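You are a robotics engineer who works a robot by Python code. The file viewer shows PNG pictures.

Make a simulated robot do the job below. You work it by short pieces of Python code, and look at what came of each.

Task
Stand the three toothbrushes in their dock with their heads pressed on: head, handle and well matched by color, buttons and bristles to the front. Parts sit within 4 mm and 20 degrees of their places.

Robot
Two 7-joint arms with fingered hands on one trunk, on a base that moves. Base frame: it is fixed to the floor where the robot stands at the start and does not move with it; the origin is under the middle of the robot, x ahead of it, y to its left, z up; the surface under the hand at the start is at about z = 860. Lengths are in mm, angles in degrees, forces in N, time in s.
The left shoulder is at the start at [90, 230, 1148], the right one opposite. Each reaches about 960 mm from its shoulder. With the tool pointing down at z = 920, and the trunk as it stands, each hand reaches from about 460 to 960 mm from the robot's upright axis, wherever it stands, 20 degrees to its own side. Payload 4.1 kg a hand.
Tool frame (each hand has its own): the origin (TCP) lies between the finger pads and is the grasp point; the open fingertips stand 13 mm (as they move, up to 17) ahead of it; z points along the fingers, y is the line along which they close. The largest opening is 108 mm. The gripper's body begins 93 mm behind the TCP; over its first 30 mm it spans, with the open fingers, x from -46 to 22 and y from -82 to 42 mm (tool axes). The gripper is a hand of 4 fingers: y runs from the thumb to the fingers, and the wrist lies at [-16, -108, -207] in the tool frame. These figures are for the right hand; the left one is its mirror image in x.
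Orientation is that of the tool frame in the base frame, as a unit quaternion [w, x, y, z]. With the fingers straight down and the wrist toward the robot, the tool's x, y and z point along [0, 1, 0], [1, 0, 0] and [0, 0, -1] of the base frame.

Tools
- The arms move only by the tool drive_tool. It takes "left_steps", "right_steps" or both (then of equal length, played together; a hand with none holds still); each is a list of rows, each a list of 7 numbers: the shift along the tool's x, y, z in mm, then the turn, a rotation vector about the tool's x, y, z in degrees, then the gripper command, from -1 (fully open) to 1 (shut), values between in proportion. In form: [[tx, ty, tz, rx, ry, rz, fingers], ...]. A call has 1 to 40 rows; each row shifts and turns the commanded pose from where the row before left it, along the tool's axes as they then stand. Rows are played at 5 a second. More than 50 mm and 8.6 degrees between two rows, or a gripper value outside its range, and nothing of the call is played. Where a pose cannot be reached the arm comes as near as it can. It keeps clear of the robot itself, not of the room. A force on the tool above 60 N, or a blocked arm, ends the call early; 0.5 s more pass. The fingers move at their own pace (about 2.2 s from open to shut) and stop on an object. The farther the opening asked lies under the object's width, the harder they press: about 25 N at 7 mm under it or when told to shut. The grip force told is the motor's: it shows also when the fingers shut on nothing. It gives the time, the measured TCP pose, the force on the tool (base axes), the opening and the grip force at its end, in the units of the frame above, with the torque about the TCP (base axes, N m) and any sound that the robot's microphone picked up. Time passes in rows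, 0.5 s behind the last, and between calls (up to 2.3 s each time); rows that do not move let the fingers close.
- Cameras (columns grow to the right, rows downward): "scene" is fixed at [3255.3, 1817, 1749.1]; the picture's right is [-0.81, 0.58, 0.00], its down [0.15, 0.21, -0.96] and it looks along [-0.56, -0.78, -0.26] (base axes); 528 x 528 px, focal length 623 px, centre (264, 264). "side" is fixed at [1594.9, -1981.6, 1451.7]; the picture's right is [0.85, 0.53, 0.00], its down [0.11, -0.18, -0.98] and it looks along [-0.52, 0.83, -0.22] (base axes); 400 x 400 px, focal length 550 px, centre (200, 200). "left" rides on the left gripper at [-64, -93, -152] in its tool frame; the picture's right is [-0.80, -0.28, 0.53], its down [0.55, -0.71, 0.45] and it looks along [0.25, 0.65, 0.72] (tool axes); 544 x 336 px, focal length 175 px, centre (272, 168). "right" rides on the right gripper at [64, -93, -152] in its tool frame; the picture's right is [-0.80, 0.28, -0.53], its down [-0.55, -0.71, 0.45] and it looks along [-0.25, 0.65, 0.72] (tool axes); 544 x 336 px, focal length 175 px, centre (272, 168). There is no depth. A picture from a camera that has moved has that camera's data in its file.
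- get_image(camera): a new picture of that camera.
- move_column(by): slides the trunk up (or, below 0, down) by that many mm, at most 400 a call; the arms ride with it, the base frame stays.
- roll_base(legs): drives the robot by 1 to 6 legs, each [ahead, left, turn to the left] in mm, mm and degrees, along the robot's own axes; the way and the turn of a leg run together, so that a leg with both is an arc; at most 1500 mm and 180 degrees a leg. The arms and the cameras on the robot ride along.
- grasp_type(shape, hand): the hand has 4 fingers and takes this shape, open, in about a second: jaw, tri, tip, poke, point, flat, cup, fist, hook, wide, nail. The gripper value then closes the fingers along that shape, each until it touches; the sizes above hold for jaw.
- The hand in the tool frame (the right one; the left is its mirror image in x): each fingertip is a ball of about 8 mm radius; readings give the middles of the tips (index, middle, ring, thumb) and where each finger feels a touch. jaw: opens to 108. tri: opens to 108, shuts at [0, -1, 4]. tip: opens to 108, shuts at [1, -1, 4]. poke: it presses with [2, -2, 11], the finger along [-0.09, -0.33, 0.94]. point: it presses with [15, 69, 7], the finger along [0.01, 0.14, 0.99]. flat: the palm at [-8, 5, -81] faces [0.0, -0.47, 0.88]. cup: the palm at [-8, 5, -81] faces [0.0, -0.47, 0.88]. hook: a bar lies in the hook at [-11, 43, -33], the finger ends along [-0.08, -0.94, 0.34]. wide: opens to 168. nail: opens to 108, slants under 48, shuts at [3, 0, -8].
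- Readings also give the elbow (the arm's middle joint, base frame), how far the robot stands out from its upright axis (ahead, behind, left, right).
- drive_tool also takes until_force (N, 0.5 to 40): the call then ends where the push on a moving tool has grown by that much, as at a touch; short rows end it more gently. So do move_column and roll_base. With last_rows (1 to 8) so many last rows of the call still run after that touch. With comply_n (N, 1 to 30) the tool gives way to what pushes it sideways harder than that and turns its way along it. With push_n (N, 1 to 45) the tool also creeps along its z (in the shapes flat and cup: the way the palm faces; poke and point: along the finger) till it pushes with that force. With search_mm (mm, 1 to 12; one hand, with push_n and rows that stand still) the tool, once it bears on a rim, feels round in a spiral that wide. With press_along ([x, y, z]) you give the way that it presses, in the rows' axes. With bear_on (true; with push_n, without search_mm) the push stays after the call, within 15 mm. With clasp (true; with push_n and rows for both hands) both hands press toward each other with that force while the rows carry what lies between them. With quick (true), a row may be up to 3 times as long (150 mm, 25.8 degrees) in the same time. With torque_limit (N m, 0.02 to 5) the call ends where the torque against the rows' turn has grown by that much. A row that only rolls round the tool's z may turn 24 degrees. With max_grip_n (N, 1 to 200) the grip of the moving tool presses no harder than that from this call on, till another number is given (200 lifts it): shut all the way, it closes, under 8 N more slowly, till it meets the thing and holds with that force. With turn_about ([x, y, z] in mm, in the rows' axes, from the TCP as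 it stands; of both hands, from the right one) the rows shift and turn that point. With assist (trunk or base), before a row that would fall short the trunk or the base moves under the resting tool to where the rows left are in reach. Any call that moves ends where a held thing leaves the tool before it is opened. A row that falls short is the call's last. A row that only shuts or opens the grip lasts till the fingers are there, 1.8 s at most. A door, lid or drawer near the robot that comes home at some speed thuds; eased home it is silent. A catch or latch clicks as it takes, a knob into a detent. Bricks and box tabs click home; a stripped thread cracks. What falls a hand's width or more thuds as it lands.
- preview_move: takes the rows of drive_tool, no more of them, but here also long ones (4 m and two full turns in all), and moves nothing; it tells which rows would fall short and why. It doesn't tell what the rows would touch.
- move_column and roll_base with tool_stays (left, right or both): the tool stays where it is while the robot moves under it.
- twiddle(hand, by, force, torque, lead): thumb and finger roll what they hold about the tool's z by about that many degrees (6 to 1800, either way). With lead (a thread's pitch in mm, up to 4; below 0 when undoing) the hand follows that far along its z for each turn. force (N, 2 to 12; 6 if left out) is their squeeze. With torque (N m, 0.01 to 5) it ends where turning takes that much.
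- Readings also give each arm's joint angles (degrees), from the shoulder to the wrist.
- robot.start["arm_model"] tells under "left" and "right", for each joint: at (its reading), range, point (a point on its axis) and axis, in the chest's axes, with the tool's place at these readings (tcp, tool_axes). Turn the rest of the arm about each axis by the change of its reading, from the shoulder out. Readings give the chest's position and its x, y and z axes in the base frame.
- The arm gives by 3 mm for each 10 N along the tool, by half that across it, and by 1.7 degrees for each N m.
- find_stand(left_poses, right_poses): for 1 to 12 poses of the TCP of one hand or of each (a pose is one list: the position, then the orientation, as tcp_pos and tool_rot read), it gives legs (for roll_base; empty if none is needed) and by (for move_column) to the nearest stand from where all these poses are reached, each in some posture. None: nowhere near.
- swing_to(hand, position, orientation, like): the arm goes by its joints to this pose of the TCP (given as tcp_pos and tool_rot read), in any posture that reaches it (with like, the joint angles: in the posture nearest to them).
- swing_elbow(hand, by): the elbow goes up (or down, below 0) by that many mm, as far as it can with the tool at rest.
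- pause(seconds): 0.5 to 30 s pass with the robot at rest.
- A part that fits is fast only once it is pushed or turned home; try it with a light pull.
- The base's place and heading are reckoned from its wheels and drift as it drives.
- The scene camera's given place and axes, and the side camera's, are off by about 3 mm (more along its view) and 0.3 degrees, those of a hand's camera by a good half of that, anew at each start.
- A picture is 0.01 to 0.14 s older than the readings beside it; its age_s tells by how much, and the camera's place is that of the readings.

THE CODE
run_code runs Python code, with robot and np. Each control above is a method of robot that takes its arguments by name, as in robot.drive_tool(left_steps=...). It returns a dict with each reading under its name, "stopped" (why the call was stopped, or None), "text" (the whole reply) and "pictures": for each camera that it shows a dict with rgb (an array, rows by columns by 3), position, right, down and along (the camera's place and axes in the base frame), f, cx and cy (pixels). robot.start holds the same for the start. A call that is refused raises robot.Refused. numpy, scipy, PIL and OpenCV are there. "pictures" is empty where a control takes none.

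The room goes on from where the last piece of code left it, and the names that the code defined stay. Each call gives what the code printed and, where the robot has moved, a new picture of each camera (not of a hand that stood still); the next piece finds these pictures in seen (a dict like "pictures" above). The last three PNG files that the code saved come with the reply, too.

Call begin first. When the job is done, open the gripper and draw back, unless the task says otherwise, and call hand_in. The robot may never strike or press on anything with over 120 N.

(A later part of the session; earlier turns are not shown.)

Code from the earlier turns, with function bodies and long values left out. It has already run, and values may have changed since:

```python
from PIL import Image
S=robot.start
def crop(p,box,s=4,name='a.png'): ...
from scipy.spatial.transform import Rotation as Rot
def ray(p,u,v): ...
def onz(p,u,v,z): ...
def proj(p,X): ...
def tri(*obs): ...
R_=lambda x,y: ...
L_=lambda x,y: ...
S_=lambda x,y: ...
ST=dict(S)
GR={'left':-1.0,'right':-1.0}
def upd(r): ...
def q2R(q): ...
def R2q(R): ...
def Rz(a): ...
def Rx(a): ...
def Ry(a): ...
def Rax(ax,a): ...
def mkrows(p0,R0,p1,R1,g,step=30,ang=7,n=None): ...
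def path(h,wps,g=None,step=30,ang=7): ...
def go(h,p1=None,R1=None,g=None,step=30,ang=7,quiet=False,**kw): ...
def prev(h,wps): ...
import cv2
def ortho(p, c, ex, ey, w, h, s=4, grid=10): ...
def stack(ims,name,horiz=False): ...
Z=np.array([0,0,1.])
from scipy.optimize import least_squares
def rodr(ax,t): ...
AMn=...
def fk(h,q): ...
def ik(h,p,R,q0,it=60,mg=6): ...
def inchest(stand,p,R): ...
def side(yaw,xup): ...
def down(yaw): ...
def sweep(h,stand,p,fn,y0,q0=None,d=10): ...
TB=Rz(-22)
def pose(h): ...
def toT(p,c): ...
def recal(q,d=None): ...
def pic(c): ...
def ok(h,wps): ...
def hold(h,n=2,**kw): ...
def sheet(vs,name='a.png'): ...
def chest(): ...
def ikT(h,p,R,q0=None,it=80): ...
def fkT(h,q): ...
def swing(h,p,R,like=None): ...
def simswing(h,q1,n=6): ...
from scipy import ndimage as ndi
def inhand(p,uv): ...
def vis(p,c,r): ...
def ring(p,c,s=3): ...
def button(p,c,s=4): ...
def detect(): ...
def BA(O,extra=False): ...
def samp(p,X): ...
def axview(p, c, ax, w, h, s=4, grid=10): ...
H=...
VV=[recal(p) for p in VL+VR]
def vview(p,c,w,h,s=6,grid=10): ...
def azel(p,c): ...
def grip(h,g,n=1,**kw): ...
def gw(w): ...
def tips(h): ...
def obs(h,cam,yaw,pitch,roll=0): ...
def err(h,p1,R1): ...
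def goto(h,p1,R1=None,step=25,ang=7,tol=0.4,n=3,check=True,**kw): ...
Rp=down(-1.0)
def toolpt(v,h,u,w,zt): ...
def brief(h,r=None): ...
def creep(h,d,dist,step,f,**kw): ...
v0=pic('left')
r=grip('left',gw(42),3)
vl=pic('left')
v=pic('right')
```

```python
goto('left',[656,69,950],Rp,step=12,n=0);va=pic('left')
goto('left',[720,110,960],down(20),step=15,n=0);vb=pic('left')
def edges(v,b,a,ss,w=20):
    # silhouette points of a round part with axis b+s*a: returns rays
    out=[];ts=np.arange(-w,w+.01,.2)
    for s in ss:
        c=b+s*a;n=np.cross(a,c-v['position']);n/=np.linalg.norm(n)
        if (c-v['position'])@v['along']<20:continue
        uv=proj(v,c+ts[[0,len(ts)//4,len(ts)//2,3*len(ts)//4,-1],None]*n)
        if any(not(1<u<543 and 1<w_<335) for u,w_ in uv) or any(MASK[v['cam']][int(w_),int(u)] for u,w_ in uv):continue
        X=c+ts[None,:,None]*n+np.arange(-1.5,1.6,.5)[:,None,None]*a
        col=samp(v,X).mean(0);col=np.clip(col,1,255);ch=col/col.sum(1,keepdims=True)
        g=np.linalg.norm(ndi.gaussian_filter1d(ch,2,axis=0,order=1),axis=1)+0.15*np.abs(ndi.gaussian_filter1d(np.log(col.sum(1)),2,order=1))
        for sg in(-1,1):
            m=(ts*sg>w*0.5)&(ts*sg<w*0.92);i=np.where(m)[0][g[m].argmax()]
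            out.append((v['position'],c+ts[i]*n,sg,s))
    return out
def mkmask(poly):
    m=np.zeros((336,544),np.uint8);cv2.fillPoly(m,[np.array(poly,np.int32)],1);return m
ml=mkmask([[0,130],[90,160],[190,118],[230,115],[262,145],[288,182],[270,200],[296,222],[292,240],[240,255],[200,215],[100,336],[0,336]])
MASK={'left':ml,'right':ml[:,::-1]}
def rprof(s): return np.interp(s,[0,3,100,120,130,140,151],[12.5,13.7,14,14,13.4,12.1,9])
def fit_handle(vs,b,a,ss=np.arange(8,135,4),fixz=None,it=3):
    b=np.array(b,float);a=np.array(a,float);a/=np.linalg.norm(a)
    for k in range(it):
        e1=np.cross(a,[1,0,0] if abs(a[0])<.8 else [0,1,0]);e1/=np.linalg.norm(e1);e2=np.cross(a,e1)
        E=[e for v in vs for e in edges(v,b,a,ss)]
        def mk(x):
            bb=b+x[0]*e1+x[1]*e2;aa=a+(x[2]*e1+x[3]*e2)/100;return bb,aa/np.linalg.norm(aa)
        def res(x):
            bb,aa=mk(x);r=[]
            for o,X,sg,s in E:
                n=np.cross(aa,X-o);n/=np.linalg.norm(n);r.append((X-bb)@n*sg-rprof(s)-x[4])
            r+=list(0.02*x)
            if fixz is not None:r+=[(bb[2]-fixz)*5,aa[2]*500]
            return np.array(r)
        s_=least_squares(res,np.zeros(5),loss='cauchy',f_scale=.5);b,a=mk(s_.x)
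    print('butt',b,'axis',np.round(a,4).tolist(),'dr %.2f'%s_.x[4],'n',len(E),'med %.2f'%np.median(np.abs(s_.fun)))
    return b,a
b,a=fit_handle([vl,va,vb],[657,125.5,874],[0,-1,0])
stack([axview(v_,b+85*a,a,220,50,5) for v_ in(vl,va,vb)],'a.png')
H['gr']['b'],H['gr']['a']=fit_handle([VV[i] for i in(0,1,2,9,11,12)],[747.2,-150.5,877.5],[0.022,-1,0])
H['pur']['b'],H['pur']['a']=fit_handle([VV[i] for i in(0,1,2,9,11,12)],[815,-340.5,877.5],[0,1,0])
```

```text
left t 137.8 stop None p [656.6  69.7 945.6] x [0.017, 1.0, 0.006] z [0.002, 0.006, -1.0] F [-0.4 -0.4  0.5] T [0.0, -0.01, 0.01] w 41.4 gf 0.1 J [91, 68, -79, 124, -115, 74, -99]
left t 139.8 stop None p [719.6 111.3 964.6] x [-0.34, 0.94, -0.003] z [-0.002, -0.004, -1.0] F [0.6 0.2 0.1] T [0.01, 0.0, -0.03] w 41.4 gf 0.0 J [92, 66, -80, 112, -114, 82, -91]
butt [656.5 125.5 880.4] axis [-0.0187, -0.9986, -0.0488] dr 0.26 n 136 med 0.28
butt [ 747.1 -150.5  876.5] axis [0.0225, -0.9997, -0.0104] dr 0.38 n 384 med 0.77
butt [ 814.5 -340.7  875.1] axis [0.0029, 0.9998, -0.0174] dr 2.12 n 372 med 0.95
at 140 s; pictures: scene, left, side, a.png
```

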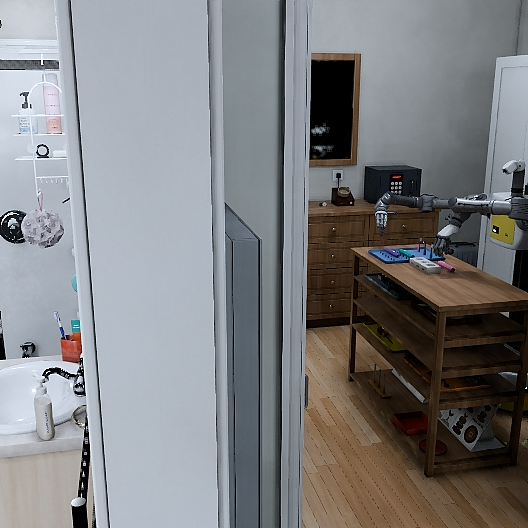

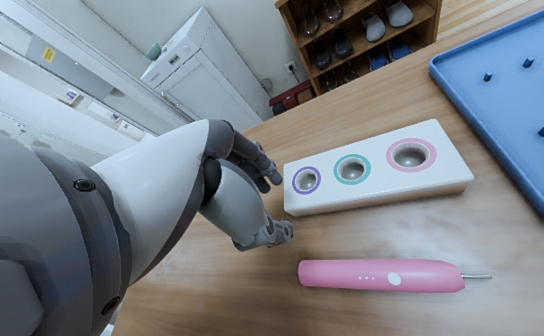

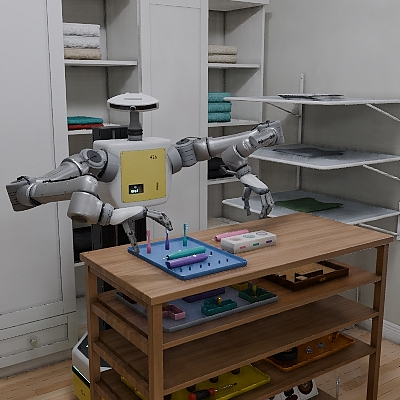

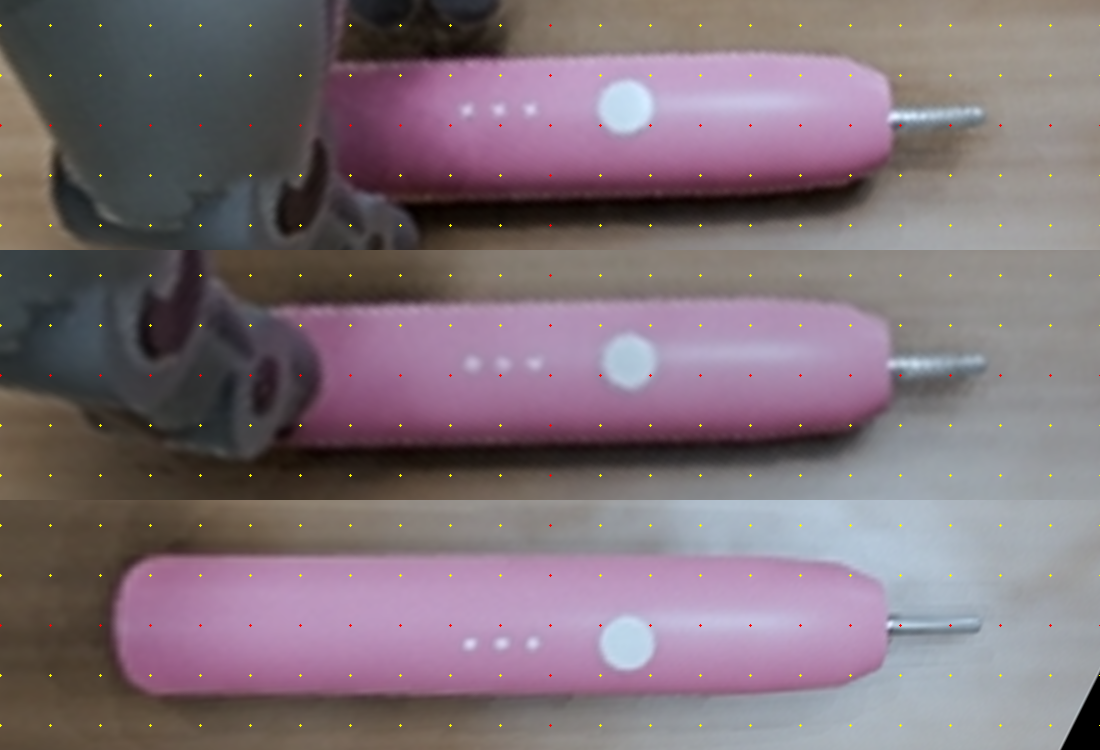

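```python
import re,ast
def cmdoff(h):
    r=robot.preview_move(**{h+'_steps':[[0,0,0,0,0,0,GR[h]]]})
    t=np.array(ast.literal_eval(re.search(r'\[\[.*\]\]',r['text']).group(0)))@TB
    p,R=pose(h);m=p+np.array(ST[h+'_fingertips'])@R.T
    return (t-m).mean(0)
print(cmdoff('left'))
goto('left',[654.4,13.6,920],Rp,step=15,n=0);print(cmdoff('left'))
for i in range(4):
    r=hold('left',3);print(pose('left')[0],err('left',[0,0,0],Rp)[1],cmdoff('left'))
```

```text
[-0.5 -1.7 -2.1]
left t 142.5 stop None p [655.4  11.7 916.7] x [0.019, 1.0, -0.001] z [0.004, -0.001, -1.0] F [ 0.  -0.2 -0. ] T [0.05, -0.02, -0.01] w 41.6 gf 0.0 J [91, 57, -81, 122, -120, 78, -91]
[-1.5 -0.1  0.7]
[655.5  11.6 916.7] [-0.   0.2  0.1] [-1.5 -0.   0.7]
[655.5  11.6 916.7] [-0.   0.2  0.1] [-1.5 -0.   0.7]
[655.5  11.6 916.7] [-0.   0.2  0.1] [-1.5 -0.   0.7]
[655.5  11.6 916.7] [-0.   0.2  0.1] [-1.5 -0.   0.7]
at 145 s; pictures: scene, left, side
```

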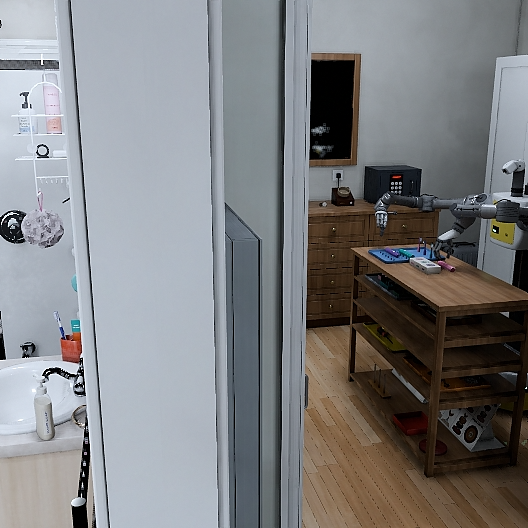

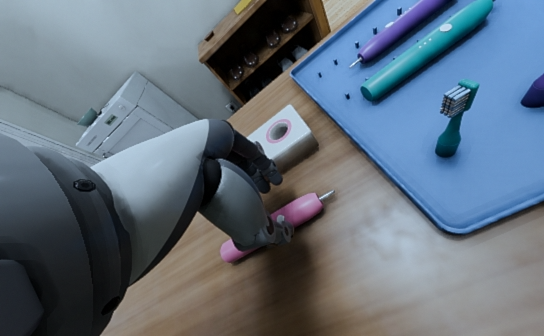

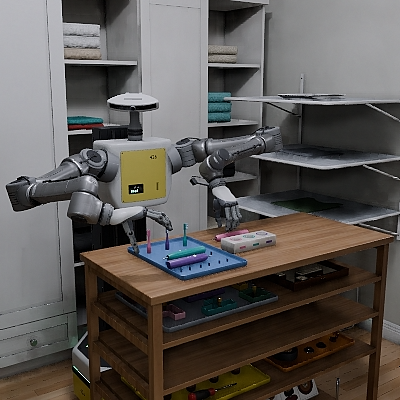

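```python
def goto(h,p1,R1=None,step=25,ang=7,tol=0.5,n=3,check=True,gain=0.75,**kw):
    p,R=pose(h);R1=R if R1 is None else R1;p1=np.array(p1,float)
    if check and not ok(h,[(p1,R1)]): raise RuntimeError('not in reach')
    zero=[[0,0,0,0,0,0,GR[h]]]
    rows=mkrows(p+cmdoff(h),R,p1,R1,GR[h],step,ang)+zero
    while rows:
        r=upd(robot.drive_tool(**{h+'_steps':rows[:40]},**kw));rows=rows[40:]
        if r['stopped']: brief(h,r);raise RuntimeError('stopped: '+str(r['stopped']))
    for i in range(n):
        e,a=err(h,p1,R1);p,R=pose(h)
        if np.linalg.norm(e)<tol and np.linalg.norm(a)<0.4:break
        if np.linalg.norm(e)>10: print('large error',e);break
        r=upd(robot.drive_tool(**{h+'_steps':[[float(x) for x in np.r_[R.T@e*gain,R.T@a*gain*.7]]+[GR[h]]]+zero},**kw))
        if r['stopped']: brief(h,r);raise RuntimeError('stopped: '+str(r['stopped']))
    brief(h,r);return r
goto('left',[654.4,13.6,886],Rp,step=8,n=2)
r=creep('left',-Z,10.5,1,3)
print(cmdoff('left'))
```

```text
left t 147.6 stop None p [654.   11.2 885.6] x [0.017, 1.0, 0.003] z [-0.001, 0.003, -1.0] F [-0.4 -0.3  0.4] T [0.02, 0.01, -0.03] w 41.6 gf 0.0 J [88, 56, -82, 123, -124, 77, -89]
left t 150.2 stop None p [653.5  12.  872.8] x [0.017, 1.0, 0.0] z [0.0, 0.0, -1.0] F [0.2 0.6 0.8] T [-0.0, -0.02, -0.02] w 41.6 gf 0.1 J [87, 55, -83, 123, -126, 77, -88]
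[0.1 0.5 1.6]
at 150 s; pictures: scene, left, side
```

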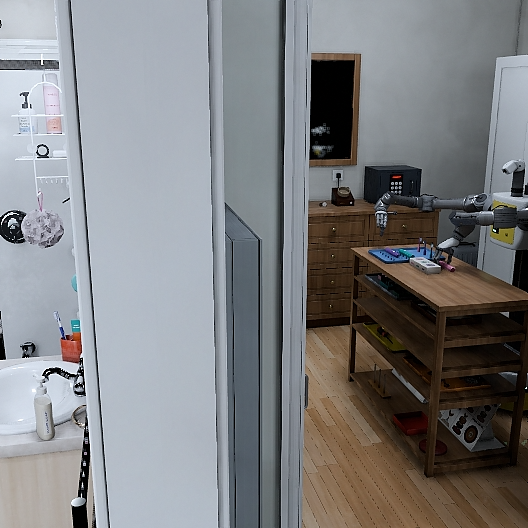

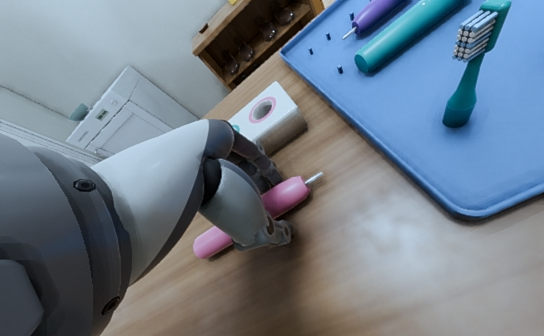

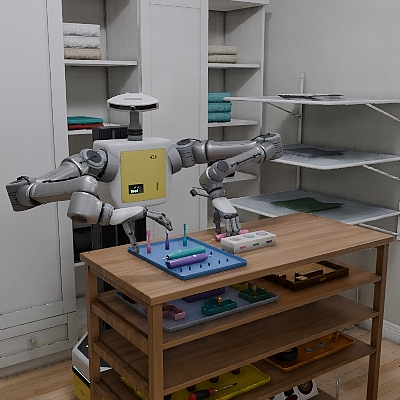

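```python
def nudge(h,d,n=1,**kw):
    p,R=pose(h);r=upd(robot.drive_tool(**{h+'_steps':[[float(x) for x in R.T@np.array(d,float)/n]+[0,0,0,GR[h]]]*n+[[0,0,0,0,0,0,GR[h]]]*1},**kw));brief(h,r);return r
nudge('left',[0.5,0,1.2])
r=grip('left',gw(13),3,max_grip_n=12);brief('left',r);tips('left')
nudge('left',[0,0,10],3);va=pic('left')
r=hold('left',20);brief('left',r);tips('left');vb=pic('left')
stack([Image.fromarray(x['rgb']).crop((180,140,360,280)).resize((900,700),Image.BICUBIC) for x in(va,vb)],'a.png',True)
```

```text
left t 150.7 stop None p [654.6  12.8 874.6] x [0.019, 1.0, 0.003] z [0.002, 0.003, -1.0] F [0.3 0.4 0.3] T [-0.01, -0.04, 0.01] w 41.6 gf 0.0 J [87, 55, -83, 123, -126, 77, -88]
left t 152.6 stop None p [654.6  12.9 874.4] x [0.019, 1.0, 0.003] z [0.002, 0.003, -1.0] F [ 0.1 -0.1 -0. ] T [-0.04, 0.02, 0.01] w 23.5 gf 11.7 J [87, 55, -83, 123, -126, 77, -88]
    left_touch [[-9.3, 12.5, 4.0], [10.4, 12.2, 4.6], [27.7, 12.1, 0.0], [1.4, -15.0, 3.8]]
jaw g 0.76 w 23.5 gf 11.7 [[-7.8, 18.5, 4.2], [10.6, 18.3, 3.6], [27.4, 17.5, -0.1], [1.3, -20.2, 2.8]]
left t 153.9 stop None p [654.4  13.2 885.3] x [0.017, 1.0, 0.0] z [0.0, 0.0, -1.0] F [ 0.1 -0.4 -0.4] T [-0.05, -0.01, -0.01] w 22.0 gf 12.0 J [88, 56, -82, 123, -124, 77, -89]
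    left_touch [[-8.8, 12.2, 3.8], [9.0, 11.9, 4.5], [27.8, 12.7, 0.5], [1.2, -13.9, 2.8]]
left t 158.4 stop None p [654.3  13.2 885.3] x [0.017, 1.0, 0.0] z [0.0, 0.0, -1.0] F [ 0.1  0.  -0.9] T [-0.06, -0.01, -0.03] w 20.7 gf 12.3 J [88, 56, -82, 123, -124, 77, -89]
    left_touch [[-9.4, 13.3, 5.2], [8.6, 13.2, 5.1], [27.5, 12.0, 1.0], [0.9, -14.2, 3.5]]
jaw g 0.76 w 20.7 gf 12.3 [[-8.8, 17.8, 4.7], [8.5, 18.5, 5.7], [27.2, 17.3, 0.9], [1.3, -20.2, 2.8]]
at 158 s; pictures: scene, left, side, a.png
```

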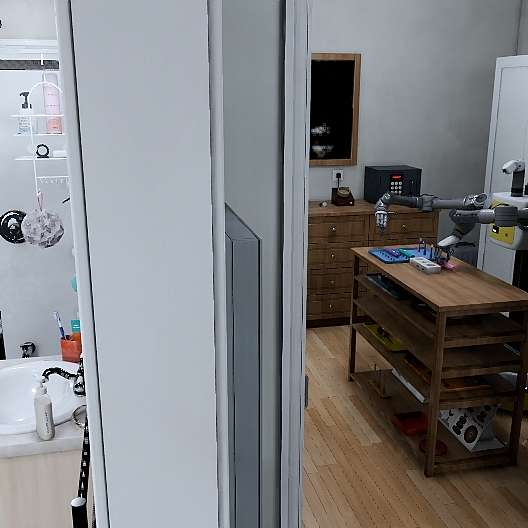

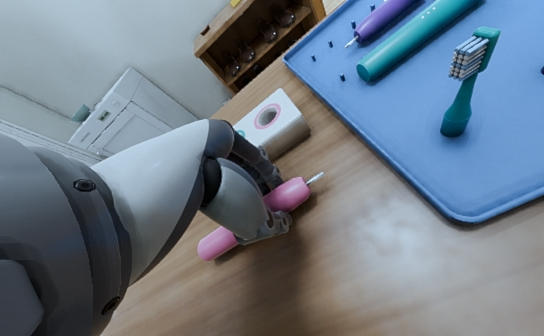

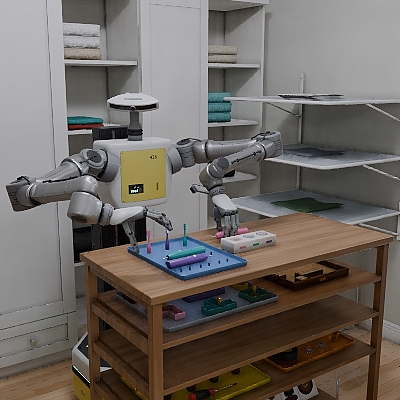

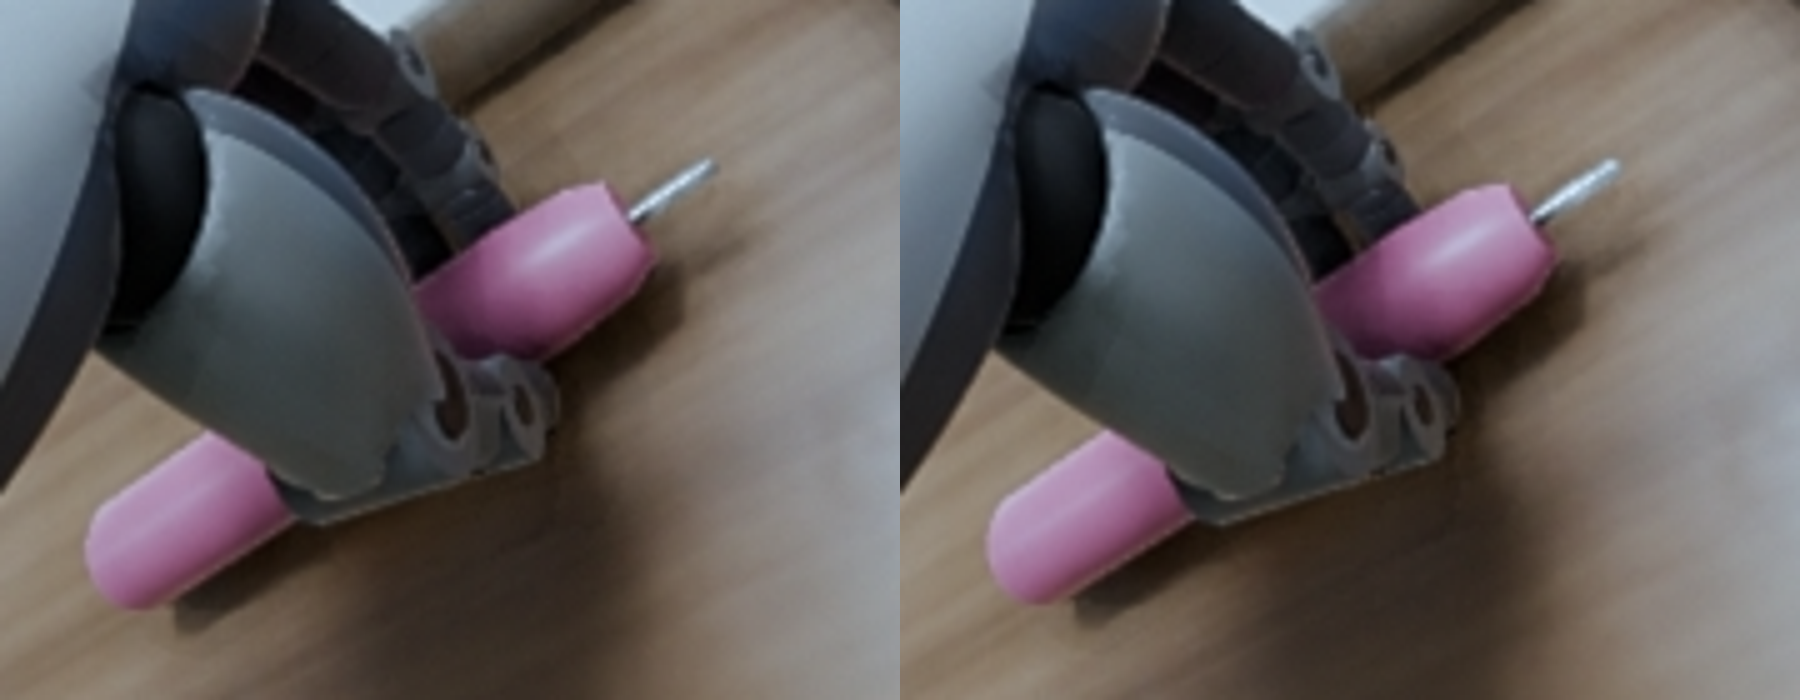

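```python
for i in range(5):
    r=hold('left',15);print(ST['time'],r['stopped'],ST['left_gripper_width'],ST['left_finger_force'],r.get('left_touch'),ST['left_fingertips'],r['left_mean force'])
vb=pic('left')
stack([Image.fromarray(x['rgb']).crop((180,140,360,280)).resize((900,700),Image.BICUBIC) for x in(va,vb)],'a.png',True)
```

```text
161.9 None 21.1 11.9 [[-9.9, 13.2, 4.3], [9.1, 12.7, 5.2], [27.8, 12.4, 1.0], [1.0, -13.8, 3.2]] [[-8.3, 18.1, 3.1], [10.4, 17.9, 4.7], [27.1, 18.0, 0.0], [1.3, -20.2, 2.8]] [-0.01, -0.03, -1.12]
165.4 None 21.3 12.3 [[-9.2, 12.9, 3.8], [10.1, 12.5, 5.3], [28.7, 12.2, 0.4], [0.5, -14.1, 2.8]] [[-8.9, 18.1, 4.7], [10.4, 17.9, 4.7], [28.1, 17.7, 0.3], [1.3, -20.2, 2.8]] [-0.04, 0.07, -1.08]
168.9 None 22.5 12.0 [[-8.9, 12.6, 3.9], [10.1, 12.0, 4.4], [27.6, 11.7, -0.2], [0.3, -15.2, 2.9]] [[-8.9, 18.1, 4.7], [9.8, 17.8, 4.1], [28.1, 17.7, 0.3], [1.2, -20.5, 3.0]] [0.1, 0.12, -1.08]
172.4 None 23.1 12.3 [[-9.3, 12.7, 4.3], [9.6, 12.2, 4.7], [27.5, 11.6, 1.1], [1.4, -15.1, 3.0]] [[-8.9, 18.1, 4.7], [9.8, 17.8, 4.1], [28.1, 17.7, 0.3], [1.2, -20.5, 3.0]] [-0.06, -0.05, -1.24]
175.9 None 23.0 11.9 [[-7.7, 12.6, 3.5], [9.7, 12.5, 3.4], [27.1, 12.5, 0.4], [0.9, -14.8, 2.6]] [[-7.4, 18.4, 4.0], [9.8, 17.8, 4.1], [27.6, 17.9, -0.2], [1.1, -21.1, 1.6]] [0.11, -0.16, -1.06]
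at 176 s; pictures: scene, side, a.png
```

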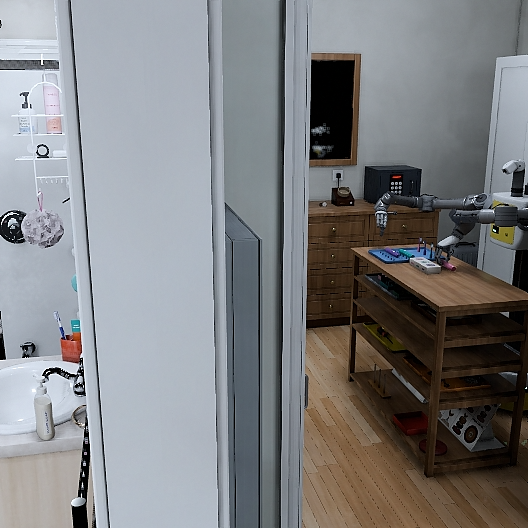

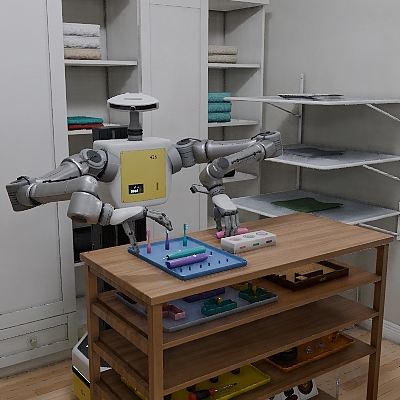

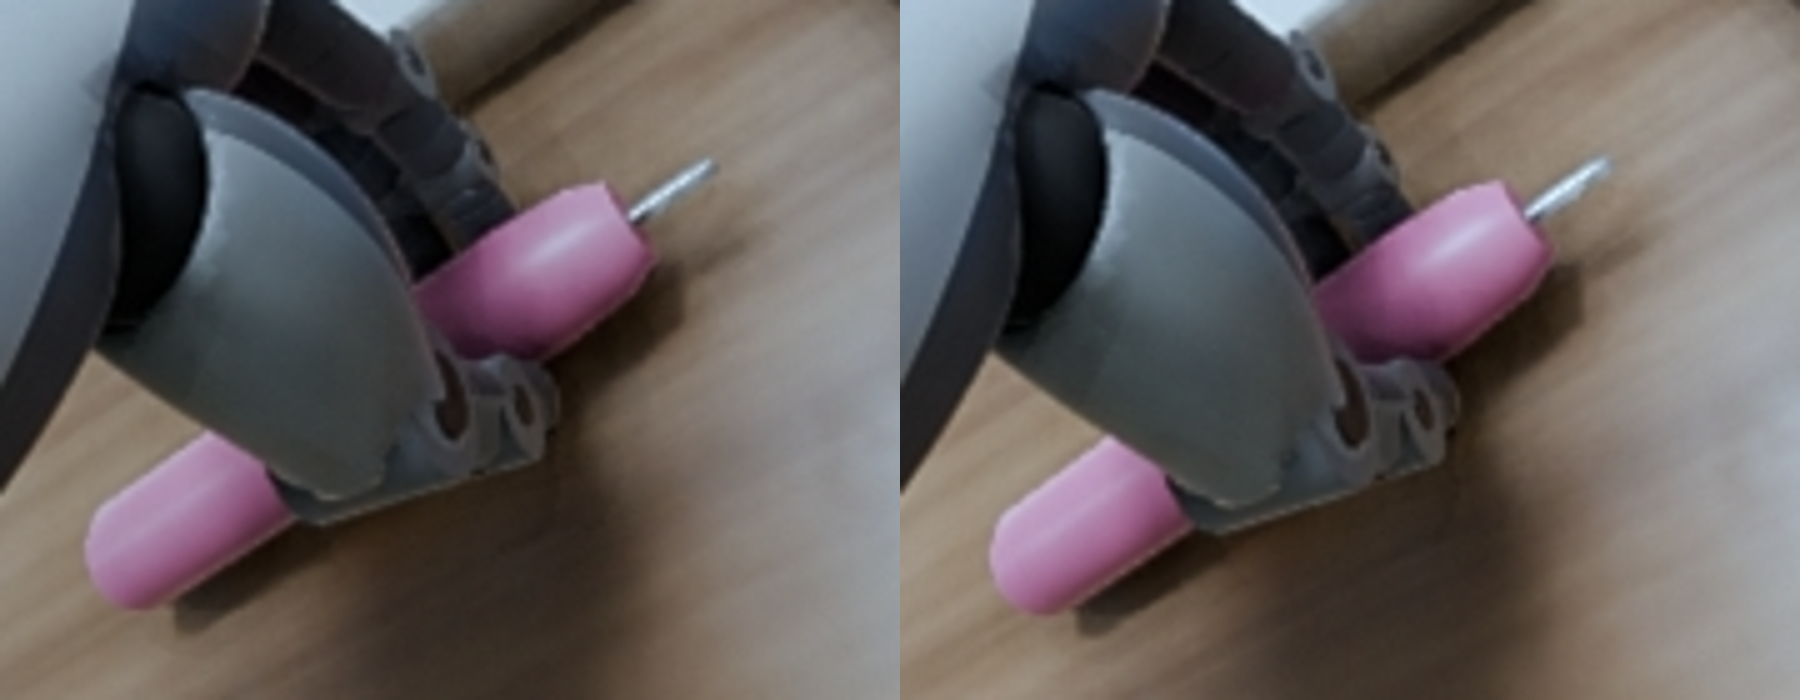

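```python
goto('left',[700,13,1050],Rp,step=20,n=0)
Rs=side(-90,-1)
print(ok('left',[([770,-26,1060],Rs),([770,-26,980],Rs),([770,60,985],Rs)]))
print(ok('left',[([770,-26,1060],side(-80,-1)),([770,-26,980],side(-80,-1))]))
```

```text
left t 178.4 stop None p [ 698.9   12.7 1047.9] x [0.017, 1.0, 0.0] z [0.0, 0.0, -1.0] F [-0.2 -0.4 -1.5] T [-0.06, 0.01, 0.0] w 23.0 gf 12.0 J [100, 61, -75, 110, -104, 80, -107]
    left_touch [[-7.0, 13.6, 4.2], [9.7, 12.5, 3.7], [28.4, 12.0, -0.6], [1.0, -14.6, 2.7]]
True
True
at 178 s; pictures: scene, left, side
```

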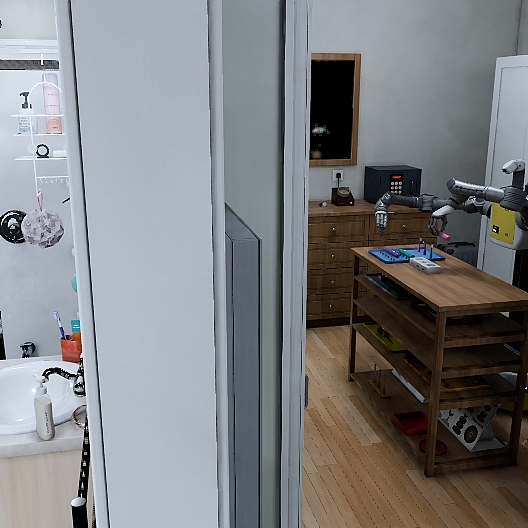

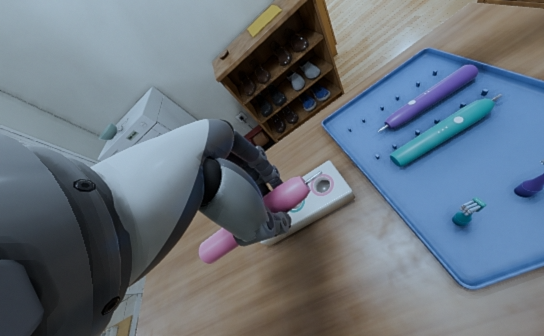

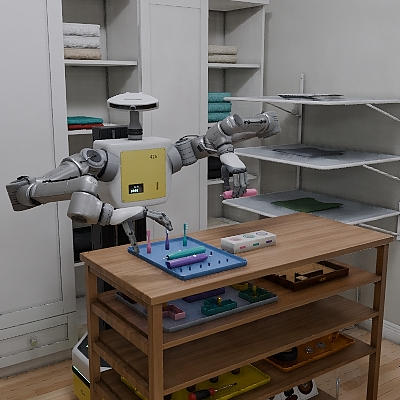

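```python
goto('left',[770,-25,1050],Rs,step=20,ang=5,n=2)
p,R=obs('right',[640,-240,1090],35,30);print(p)
q,e=ikT('right',p,R);print(q,e,fkT('right',q)[2])
print(ok('right',[([818,-400,1050],None),(p,R)]))
```

```text
left t 184.8 stop None p [ 770.4  -24.7 1050.3] x [-0.002, -0.004, -1.0] z [-0.001, -1.0, 0.004] F [ 1.  -0.3 -1. ] T [-0.05, -0.01, -0.01] w 22.8 gf 12.0 J [38, 51, -37, 100, -65, 14, -141]
    left_touch [[-9.0, 12.2, 4.1], [9.9, 12.3, 4.1], [27.3, 12.6, 0.0], [1.0, -14.7, 2.8]]
[ 804.9 -202.6 1004.9]
[ 130.7   50.8 -141.   117.6  158.    30.1  -22.2] 0.014475503921050702 [[ 187.6 -253.1 1118.2]
 [ 204.  -316.1 1152.6]
 [ 276.6 -358.3 1231.1]
 [ 470.2 -444.4 1398.2]
 [ 540.2 -394.3 1329.5]
 [ 655.2 -332.6 1135.6]
 [ 696.3 -303.  1114.3]]
True
at 185 s; pictures: scene, left, side
```

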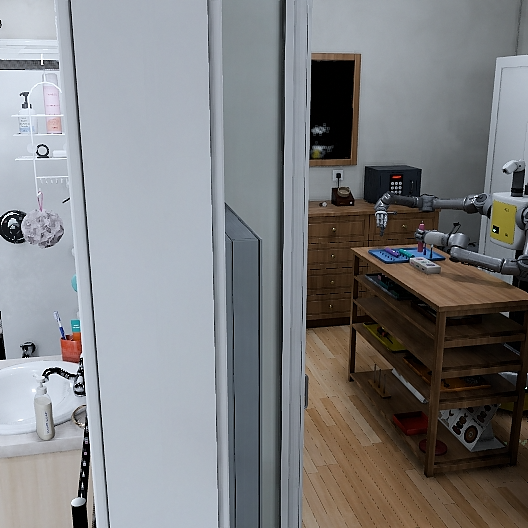

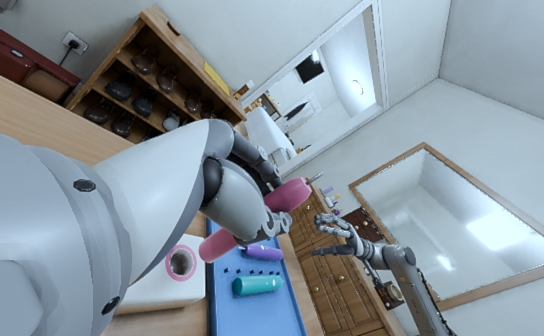

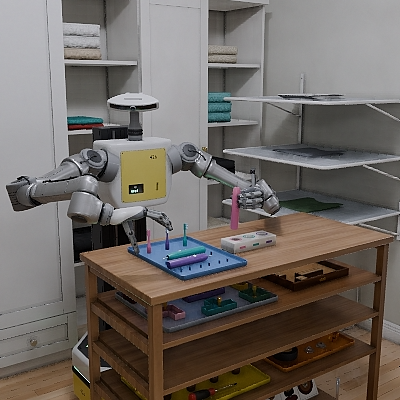

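```python
def elb(h): return TB.T@np.array(ST[h+'_elbow'])
print(elb('left'),elb('right'))
goto('right',[818,-400,1050],n=0);goto('right',p,R,n=0)
print(elb('left'),elb('right'))
v=pic('right');vl=pic('left')
pl,Rl=pose('left');b0=pl+Rl@np.array([113,-1,1.])
stack([vview(x,b0+[0,0,60],90,240,4) for x in(v,vl)],'a.png',True);print(b0,azel(v,b0),azel(vl,b0))
```

```text
[426.6 405.1 945.5] [ 405.2 -648.5 1081. ]
right t 186.1 stop None p [ 818.3 -400.5 1050.6] x [-0.907, 0.421, 0.003] z [0.239, 0.521, -0.82] F [-0.6 -0.4  0.3] T [0.0, 0.02, -0.02] w 107.9 gf 0.0 J [55, 73, -34, 86, 137, -55, -53]
    left_touch [[-9.6, 10.9, 4.5], [10.3, 11.9, 3.4], [27.4, 11.9, 0.2], [0.9, -14.7, 3.3]]
right t 189.4 stop None p [ 805.5 -203.1 1004.5] x [-0.576, 0.817, -0.0] z [0.409, 0.288, -0.866] F [ 0.3  0.  -0.1] T [0.01, 0.02, 0.02] w 107.9 gf 0.0 J [58, 62, -56, 122, 33, -42, 55]
    left_touch [[-9.1, 12.5, 4.0], [10.2, 11.8, 4.1], [26.6, 12.2, 0.2], [0.9, -14.5, 3.5]]
[431.8 409.  948.4] [ 463.2 -609.1 1065.1]
[769.6 -25.9 937.2] (60, 31, 296) (-59, 44, 252)
at 189 s; pictures: scene, right, side, a.png
```

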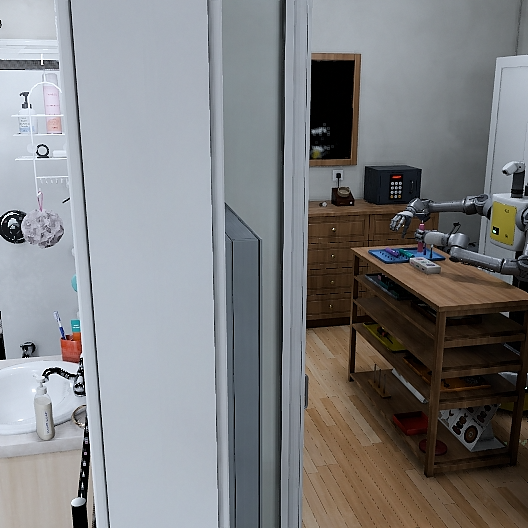

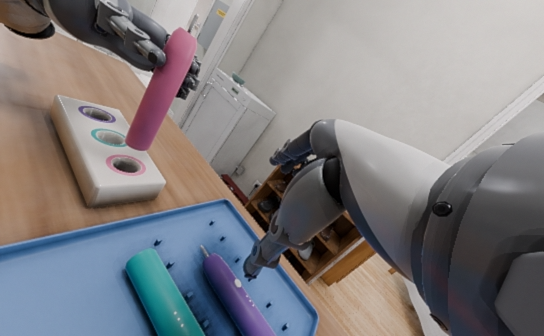

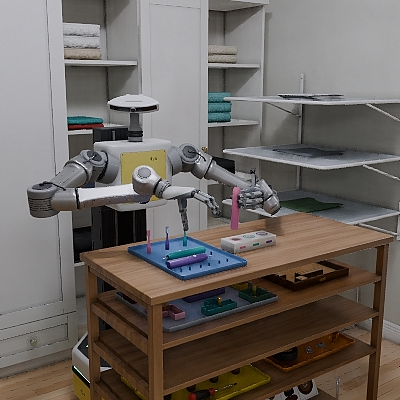

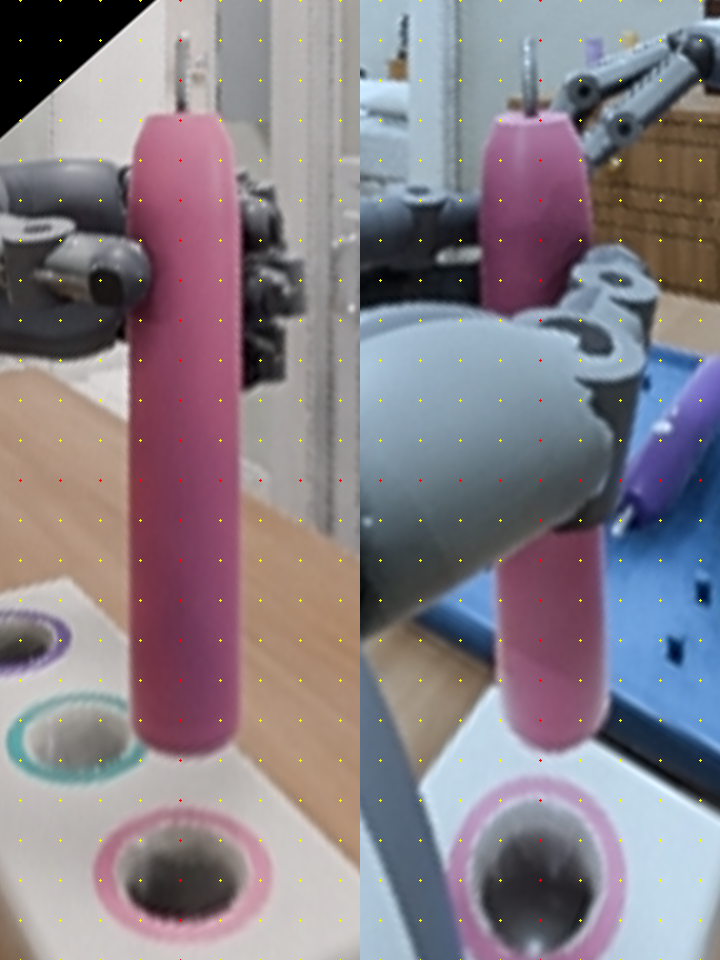

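```python
r=upd(robot.swing_elbow(hand='left',by=130));brief('left',r);print(elb('left'))
def look_handle(b0,a0=Z,h=240,name='a.png'):
    v=pic('right');vl=pic('left')
    b,a=fit_handle([v,vl],b0,a0,np.arange(6,150,3))
    stack([axview(x,b+70*a,a,h,70,4).rotate(90,expand=True) for x in(v,vl)],name,True)
    return b,a
b,a=look_handle([768.5,-30.4,937],[0.017,0.037,1])
```

```text
left t 190.4 stop None p [ 770.6  -24.3 1050.1] x [-0.0, -0.005, -1.0] z [-0.001, -1.0, 0.005] F [ 0.1 -0.1 -0.9] T [-0.02, -0.01, 0.01] w 22.2 gf 12.1 J [43, 55, -46, 103, -43, 6, -158]
    left_touch [[-9.1, 11.4, 3.5], [10.3, 11.8, 4.2], [27.2, 11.8, 0.4], [0.8, -14.8, 3.3]]
    left hand out of reach, approached as far as the arm can row 1
[430.9 420.9 971.5]
butt [769.1 -30.2 937. ] axis [0.019, 0.0325, 0.9993] dr -0.21 n 118 med 0.31
at 190 s; pictures: scene, side, a.png
```

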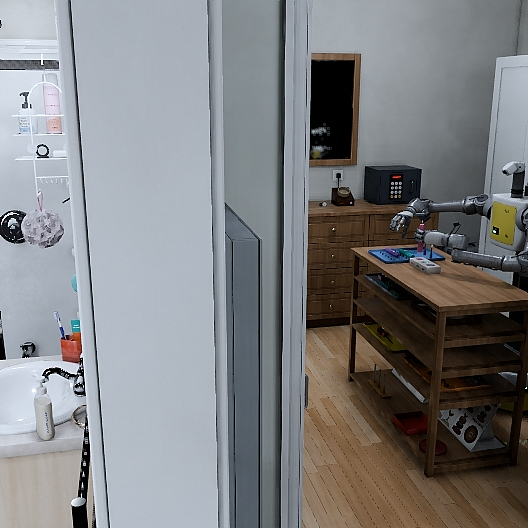

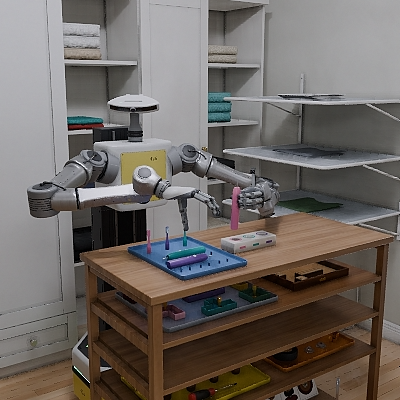

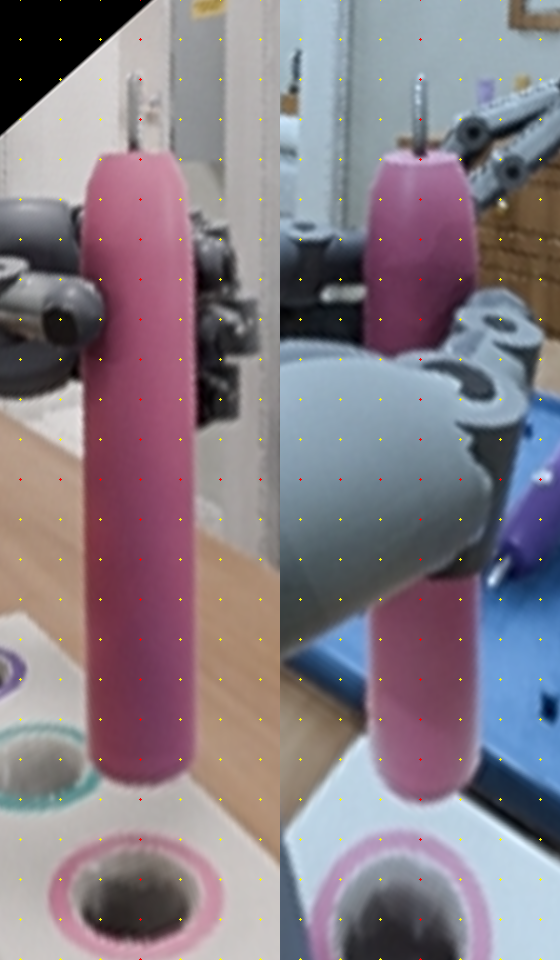

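```python
def cmdpose(h):
    p,R=pose(h);return p+cmdoff(h),R
def align_target(h,b,a,bt,at=Z):
    p,R=pose(h);ax=np.cross(a,at);s=np.linalg.norm(ax);Q=Rax(ax,np.degrees(np.arcsin(s))) if s>1e-6 else np.eye(3)
    return np.array(bt,float)+Q@(p-b),Q@R
pt,Rt=align_target('left',b,a,[770.1,-26.3,870]);print(pt)
c,Rc=chest()
for dz in(0,50,100):
    q=np.array(ST['left_joint angles'])
    for s_ in np.linspace(0,1,5)[1:]:
        pp=pose('left')[0]*(1-s_)+pt*s_
        q,e=ik('left',Rc.T@(pp+[0,0,7-dz*s_]-c),Rc.T@Rt,q,14)
    print(dz,q,round(e,4),(fkT('left',q)[2]+[0,0,dz])[3:].round())
print(fkT('left',ST['left_joint angles'])[2][3:])
```

```text
[769.5 -24.1 983.3]
0 [  30.7   40.5  -27.7   95.3  -72.9   22.7 -146.5] 0.0 [[408. 370. 874.]
 [510. 330. 877.]
 [662. 183. 978.]
 [695. 140. 977.]]
50 [  25.3   33.4  -23.4   91.4  -72.3   27.2 -156.5] 0.0 [[384. 338. 881.]
 [489. 305. 877.]
 [662. 183. 978.]
 [695. 140. 977.]]
100 [  20.8   25.3  -17.6   86.4  -73.4   33.5 -165.8] 0.0 [[361. 297. 895.]
 [468. 273. 883.]
 [662. 184. 978.]
 [695. 140. 977.]]
[[ 434.1  424.5  972.2]
 [ 527.2  366.   965.1]
 [ 659.1  186.2 1035.6]
 [ 692.1  142.3 1035.9]]
at 190 s; pictures: none, as the robot has not moved
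```

```python
def ik_elb(h,p,R,ez,q0,dz=0,mg=6):
    c,Rc=chest();c=c+[0,0,dz];pc=Rc.T@(np.array(p,float)+[0,0,7]-c);RR=Rc.T@R;m=AMn[h];lo=m['rng'][:,0]+mg;hi=m['rng'][:,1]-mg
    def res(q):
        pp,R_,pts,_=fk(h,q);return np.r_[pp-pc,Rot.from_matrix(R_@RR.T).as_rotvec()*300,0.02*((c+Rc@pts[3])[2]-ez)]
    s=least_squares(res,np.clip(q0,lo+.1,hi-.1),bounds=(lo,hi),max_nfev=60)
    pts=c+fk(h,s.x)[2]@Rc.T
    return s.x,np.linalg.norm(s.fun[:6]),pts
for dz in(0,80):
  for yaw in(-40,-55,-70,-90,-110,-130):
    for ez in(950,1020,1100):
        best=None
        for q0 in([45,45,-50,95,-70,30,-140],[45,45,-60,95,-130,-30,-70]):
            q,e,pts=ik_elb('left',[770,-25,983],side(yaw,-1),ez,q0,dz)
            sc=e*20+abs(pts[3][2]-ez)
            if best is None or sc<best[0]:best=(sc,q,e,pts)
        print(dz,yaw,ez,best[1].round(),round(best[2],1),best[3][3].round())
```

```text
0 -40 950 [  60.   47.  -86.  121.  -29.  -86. -166.] 0.0 [ 511.  357. 1005.]
0 -40 1020 [  63.   48.  -90.  121.  -28.  -88. -163.] 0.0 [ 517.  356. 1020.]
0 -40 1100 [  78.   48. -108.  122.  -22.  -93. -149.] 0.0 [ 545.  336. 1100.]
0 -55 950 [  52.   54.  -77.  119.  -34.  -60. -166.] 0.0 [469. 403. 994.]
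0 -55 1020 [  57.   55.  -83.  119.  -35.  -62. -161.] 0.0 [ 480.  403. 1020.]
0 -55 1100 [  74.   57. -104.  119.  -35.  -69. -146.] 0.0 [ 510.  388. 1100.]
0 -70 950 [  32.   46.  -27.  115. -158.   28.  -55.] 0.1 [406. 398. 900.]
0 -70 1020 [  32.   46.  -27.  115. -158.   28.  -55.] 0.1 [406. 398. 900.]
0 -70 1100 [  32.   46.  -27.  115. -158.   28.  -55.] 0.2 [406. 398. 900.]
0 -90 950 [  35.   48.  -42.   98.  -45.   10. -166.] 0.0 [417. 400. 914.]
0 -90 1020 [  55.   62.  -57.  103. -158.   -4.  -33.] 0.0 [ 454.  436. 1046.]
0 -90 1100 [  68.   64.  -81.   97. -113.  -19.  -73.] 0.0 [ 475.  426. 1100.]
0 -110 950 [  36.   33.  -24.   79.  -55.   50. -166.] 0.1 [445. 326. 872.]
0 -110 1020 [  73.   60.  -80.   86. -158.  -35.  -26.] 0.1 [ 502.  399. 1114.]
0 -110 1100 [  73.   60.  -80.   86. -158.  -35.  -26.] 0.0 [ 502.  399. 1114.]
0 -130 950 [  83.   49.  -94.   63. -158.  -66.  -21.] 0.1 [ 552.  326. 1134.]
0 -130 1020 [  83.   49.  -94.   63. -158.  -66.  -21.] 0.1 [ 552.  326. 1134.]
0 -130 1100 [  83.   49.  -94.   63. -158.  -66.  -21.] 0.0 [ 552.  326. 1135.]
80 -40 950 [  48.   42.  -82.  111.  -40.  -79. -166.] 0.0 [ 474.  351. 1008.]
80 -40 1020 [  50.   43.  -85.  112.  -39.  -81. -164.] 0.0 [ 483.  351. 1020.]
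80 -40 1100 [  66.   44. -105.  113.  -32.  -90. -149.] 0.0 [ 530.  335. 1100.]
80 -55 950 [  39.   47.  -70.  109.  -46.  -52. -166.] 0.0 [429. 388. 992.]
80 -55 1020 [  44.   49.  -76.  110.  -46.  -55. -161.] 0.0 [ 447.  392. 1020.]
80 -55 1100 [  61.   52.  -98.  110.  -44.  -66. -146.] 0.0 [ 496.  384. 1100.]
80 -70 950 [  24.   40.  -27.  108. -158.   18.  -65.] 0.0 [370. 375. 930.]
80 -70 1020 [  24.   40.  -27.  108. -158.   18.  -65.] 0.1 [370. 376. 930.]
80 -70 1100 [  24.   40.  -27.  108. -158.   18.  -64.] 0.1 [370. 376. 930.]
80 -90 950 [  24.   32.  -26.   89.  -64.   25. -166.] 0.1 [374. 332. 901.]
80 -90 1020 [  47.   56.  -57.   96. -158.  -10.  -42.] 0.0 [ 447.  422. 1070.]
80 -90 1100 [  54.   58.  -69.   92. -132.  -18.  -64.] 0.0 [ 464.  419. 1100.]
80 -110 950 [  66.   54.  -81.   79. -158.  -39.  -32.] 0.1 [ 509.  383. 1143.]
80 -110 1020 [  66.   54.  -81.   79. -158.  -39.  -32.] 0.1 [ 509.  383. 1143.]
80 -110 1100 [  66.   54.  -81.   79. -158.  -39.  -32.] 0.0 [ 509.  383. 1143.]
80 -130 950 [  77.   42.  -96.   55. -158.  -70.  -26.] 0.1 [ 560.  302. 1162.]
80 -130 1020 [  77.   42.  -96.   55. -158.  -70.  -26.] 0.1 [ 560.  302. 1162.]
80 -130 1100 [  77.   42.  -96.   55. -158.  -70.  -26.] 0.0 [ 560.  302. 1162.]
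at 190 s; pictures: none, as the robot has not moved
```

```python
goto('left',[770,-22,1085],Rt,n=0)
q,e,pts=ik_elb('left',[770,-22,1085],Rt,1150,[68,64,-81,97,-113,-19,-73]);print(q,e)
simswing('left',q)
```

```text
left t 192.3 stop None p [ 771.1  -22.6 1087.7] x [0.019, 0.035, -0.999] z [0.001, -0.999, -0.035] F [-0.1 -0.5 -0.9] T [-0.02, 0.02, 0.01] w 22.9 gf 12.3 J [47, 59, -47, 102, -54, 8, -145]
    left_touch [[-9.1, 11.8, 3.4], [9.4, 11.8, 3.6], [27.8, 12.1, 0.6], [0.8, -15.0, 2.6]]
[  71.9   69.5  -68.9  103.8 -136.5   -5.1  -43.5] 2.80695800108393e-13
[ 767.3  -19.8 1083.5] z [0.0, -1.0, -0.03] elbow [ 441.7  431.  1012.3] wrist [ 658.9  187.4 1078.3]
[ 766.9  -32.  1081.8] z [0.03, -1.0, -0.05] elbow [ 450.9  433.1 1040.3] wrist [ 651.8  171.8 1082. ]
[ 767.3  -37.6 1081.4] z [0.06, -1.0, -0.05] elbow [ 457.2  434.9 1068.3] wrist [ 647.9  163.7 1081.1]
[ 767.9  -37.4 1082.1] z [0.06, -1.0, -0.04] elbow [ 460.4  436.7 1096.2] wrist [ 648.4  163.6 1078.5]
[ 768.7  -32.2 1083.5] z [0.04, -1.0, -0.03] elbow [ 460.8  438.4 1123.5] wrist [ 653.4  171.2 1077. ]
[ 770.  -22. 1085.] z [-0.0, -1.0, -0.03] elbow [ 458.3  440.1 1150. ] wrist [ 662.3  185.5 1079.5]
at 192 s; pictures: scene, left, side
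```

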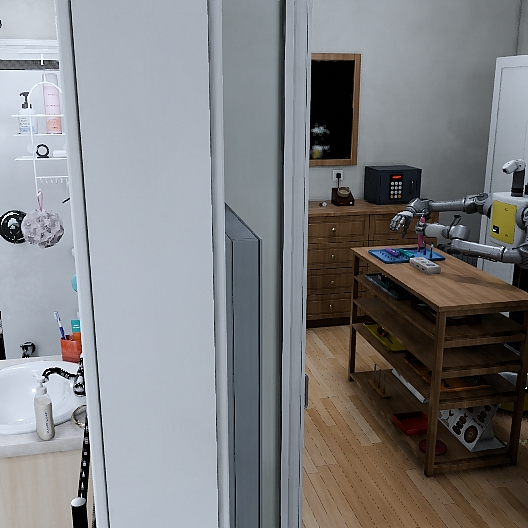

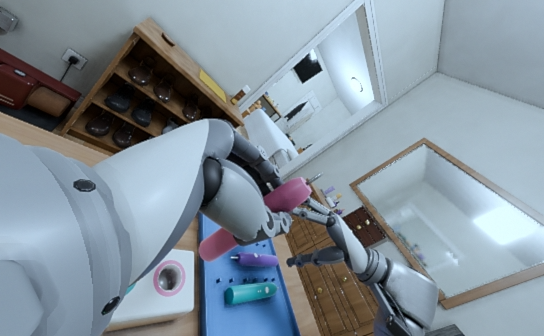

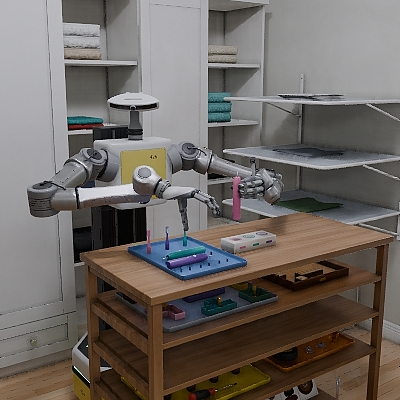

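```python
swing('left',[770,-22,1085],Rt,q);print(elb('left'))
goto('left',pt+[0,0,42],Rt,step=10,n=2);print(elb('left'))
b,a=look_handle([770,-26.3,912])
```

```text
left t 194.6 stop None p [ 770.5  -22.9 1085.3] x [0.019, 0.028, -0.999] z [-0.004, -1.0, -0.028] F [-0.4  0.2 -1.2] T [0.05, -0.02, 0.03] w 22.9 gf 11.7 J [71, 70, -68, 104, -137, -5, -43]
    left_touch [[-9.2, 11.7, 3.8], [10.7, 11.2, 4.2], [27.5, 12.2, 0.2], [1.1, -14.9, 2.8]]
[ 454.1  441.7 1148.1]
left t 198.3 stop None p [ 769.4  -23.9 1024.8] x [0.019, 0.025, -1.0] z [0.001, -1.0, -0.025] F [ 0.2  0.4 -0.9] T [0.03, 0.04, -0.04] w 21.8 gf 12.0 J [61, 66, -63, 102, -139, -6, -50]
    left_touch [[-8.7, 12.6, 3.8], [8.7, 12.1, 3.7], [28.2, 12.0, -0.8], [0.5, -14.9, 3.6]]
[ 453.6  436.5 1090.2]
butt [769.4 -28.  912. ] axis [-0.0036, -0.0093, 0.9999] dr -0.47 n 118 med 0.34
at 198 s; pictures: scene, left, side, a.png
```

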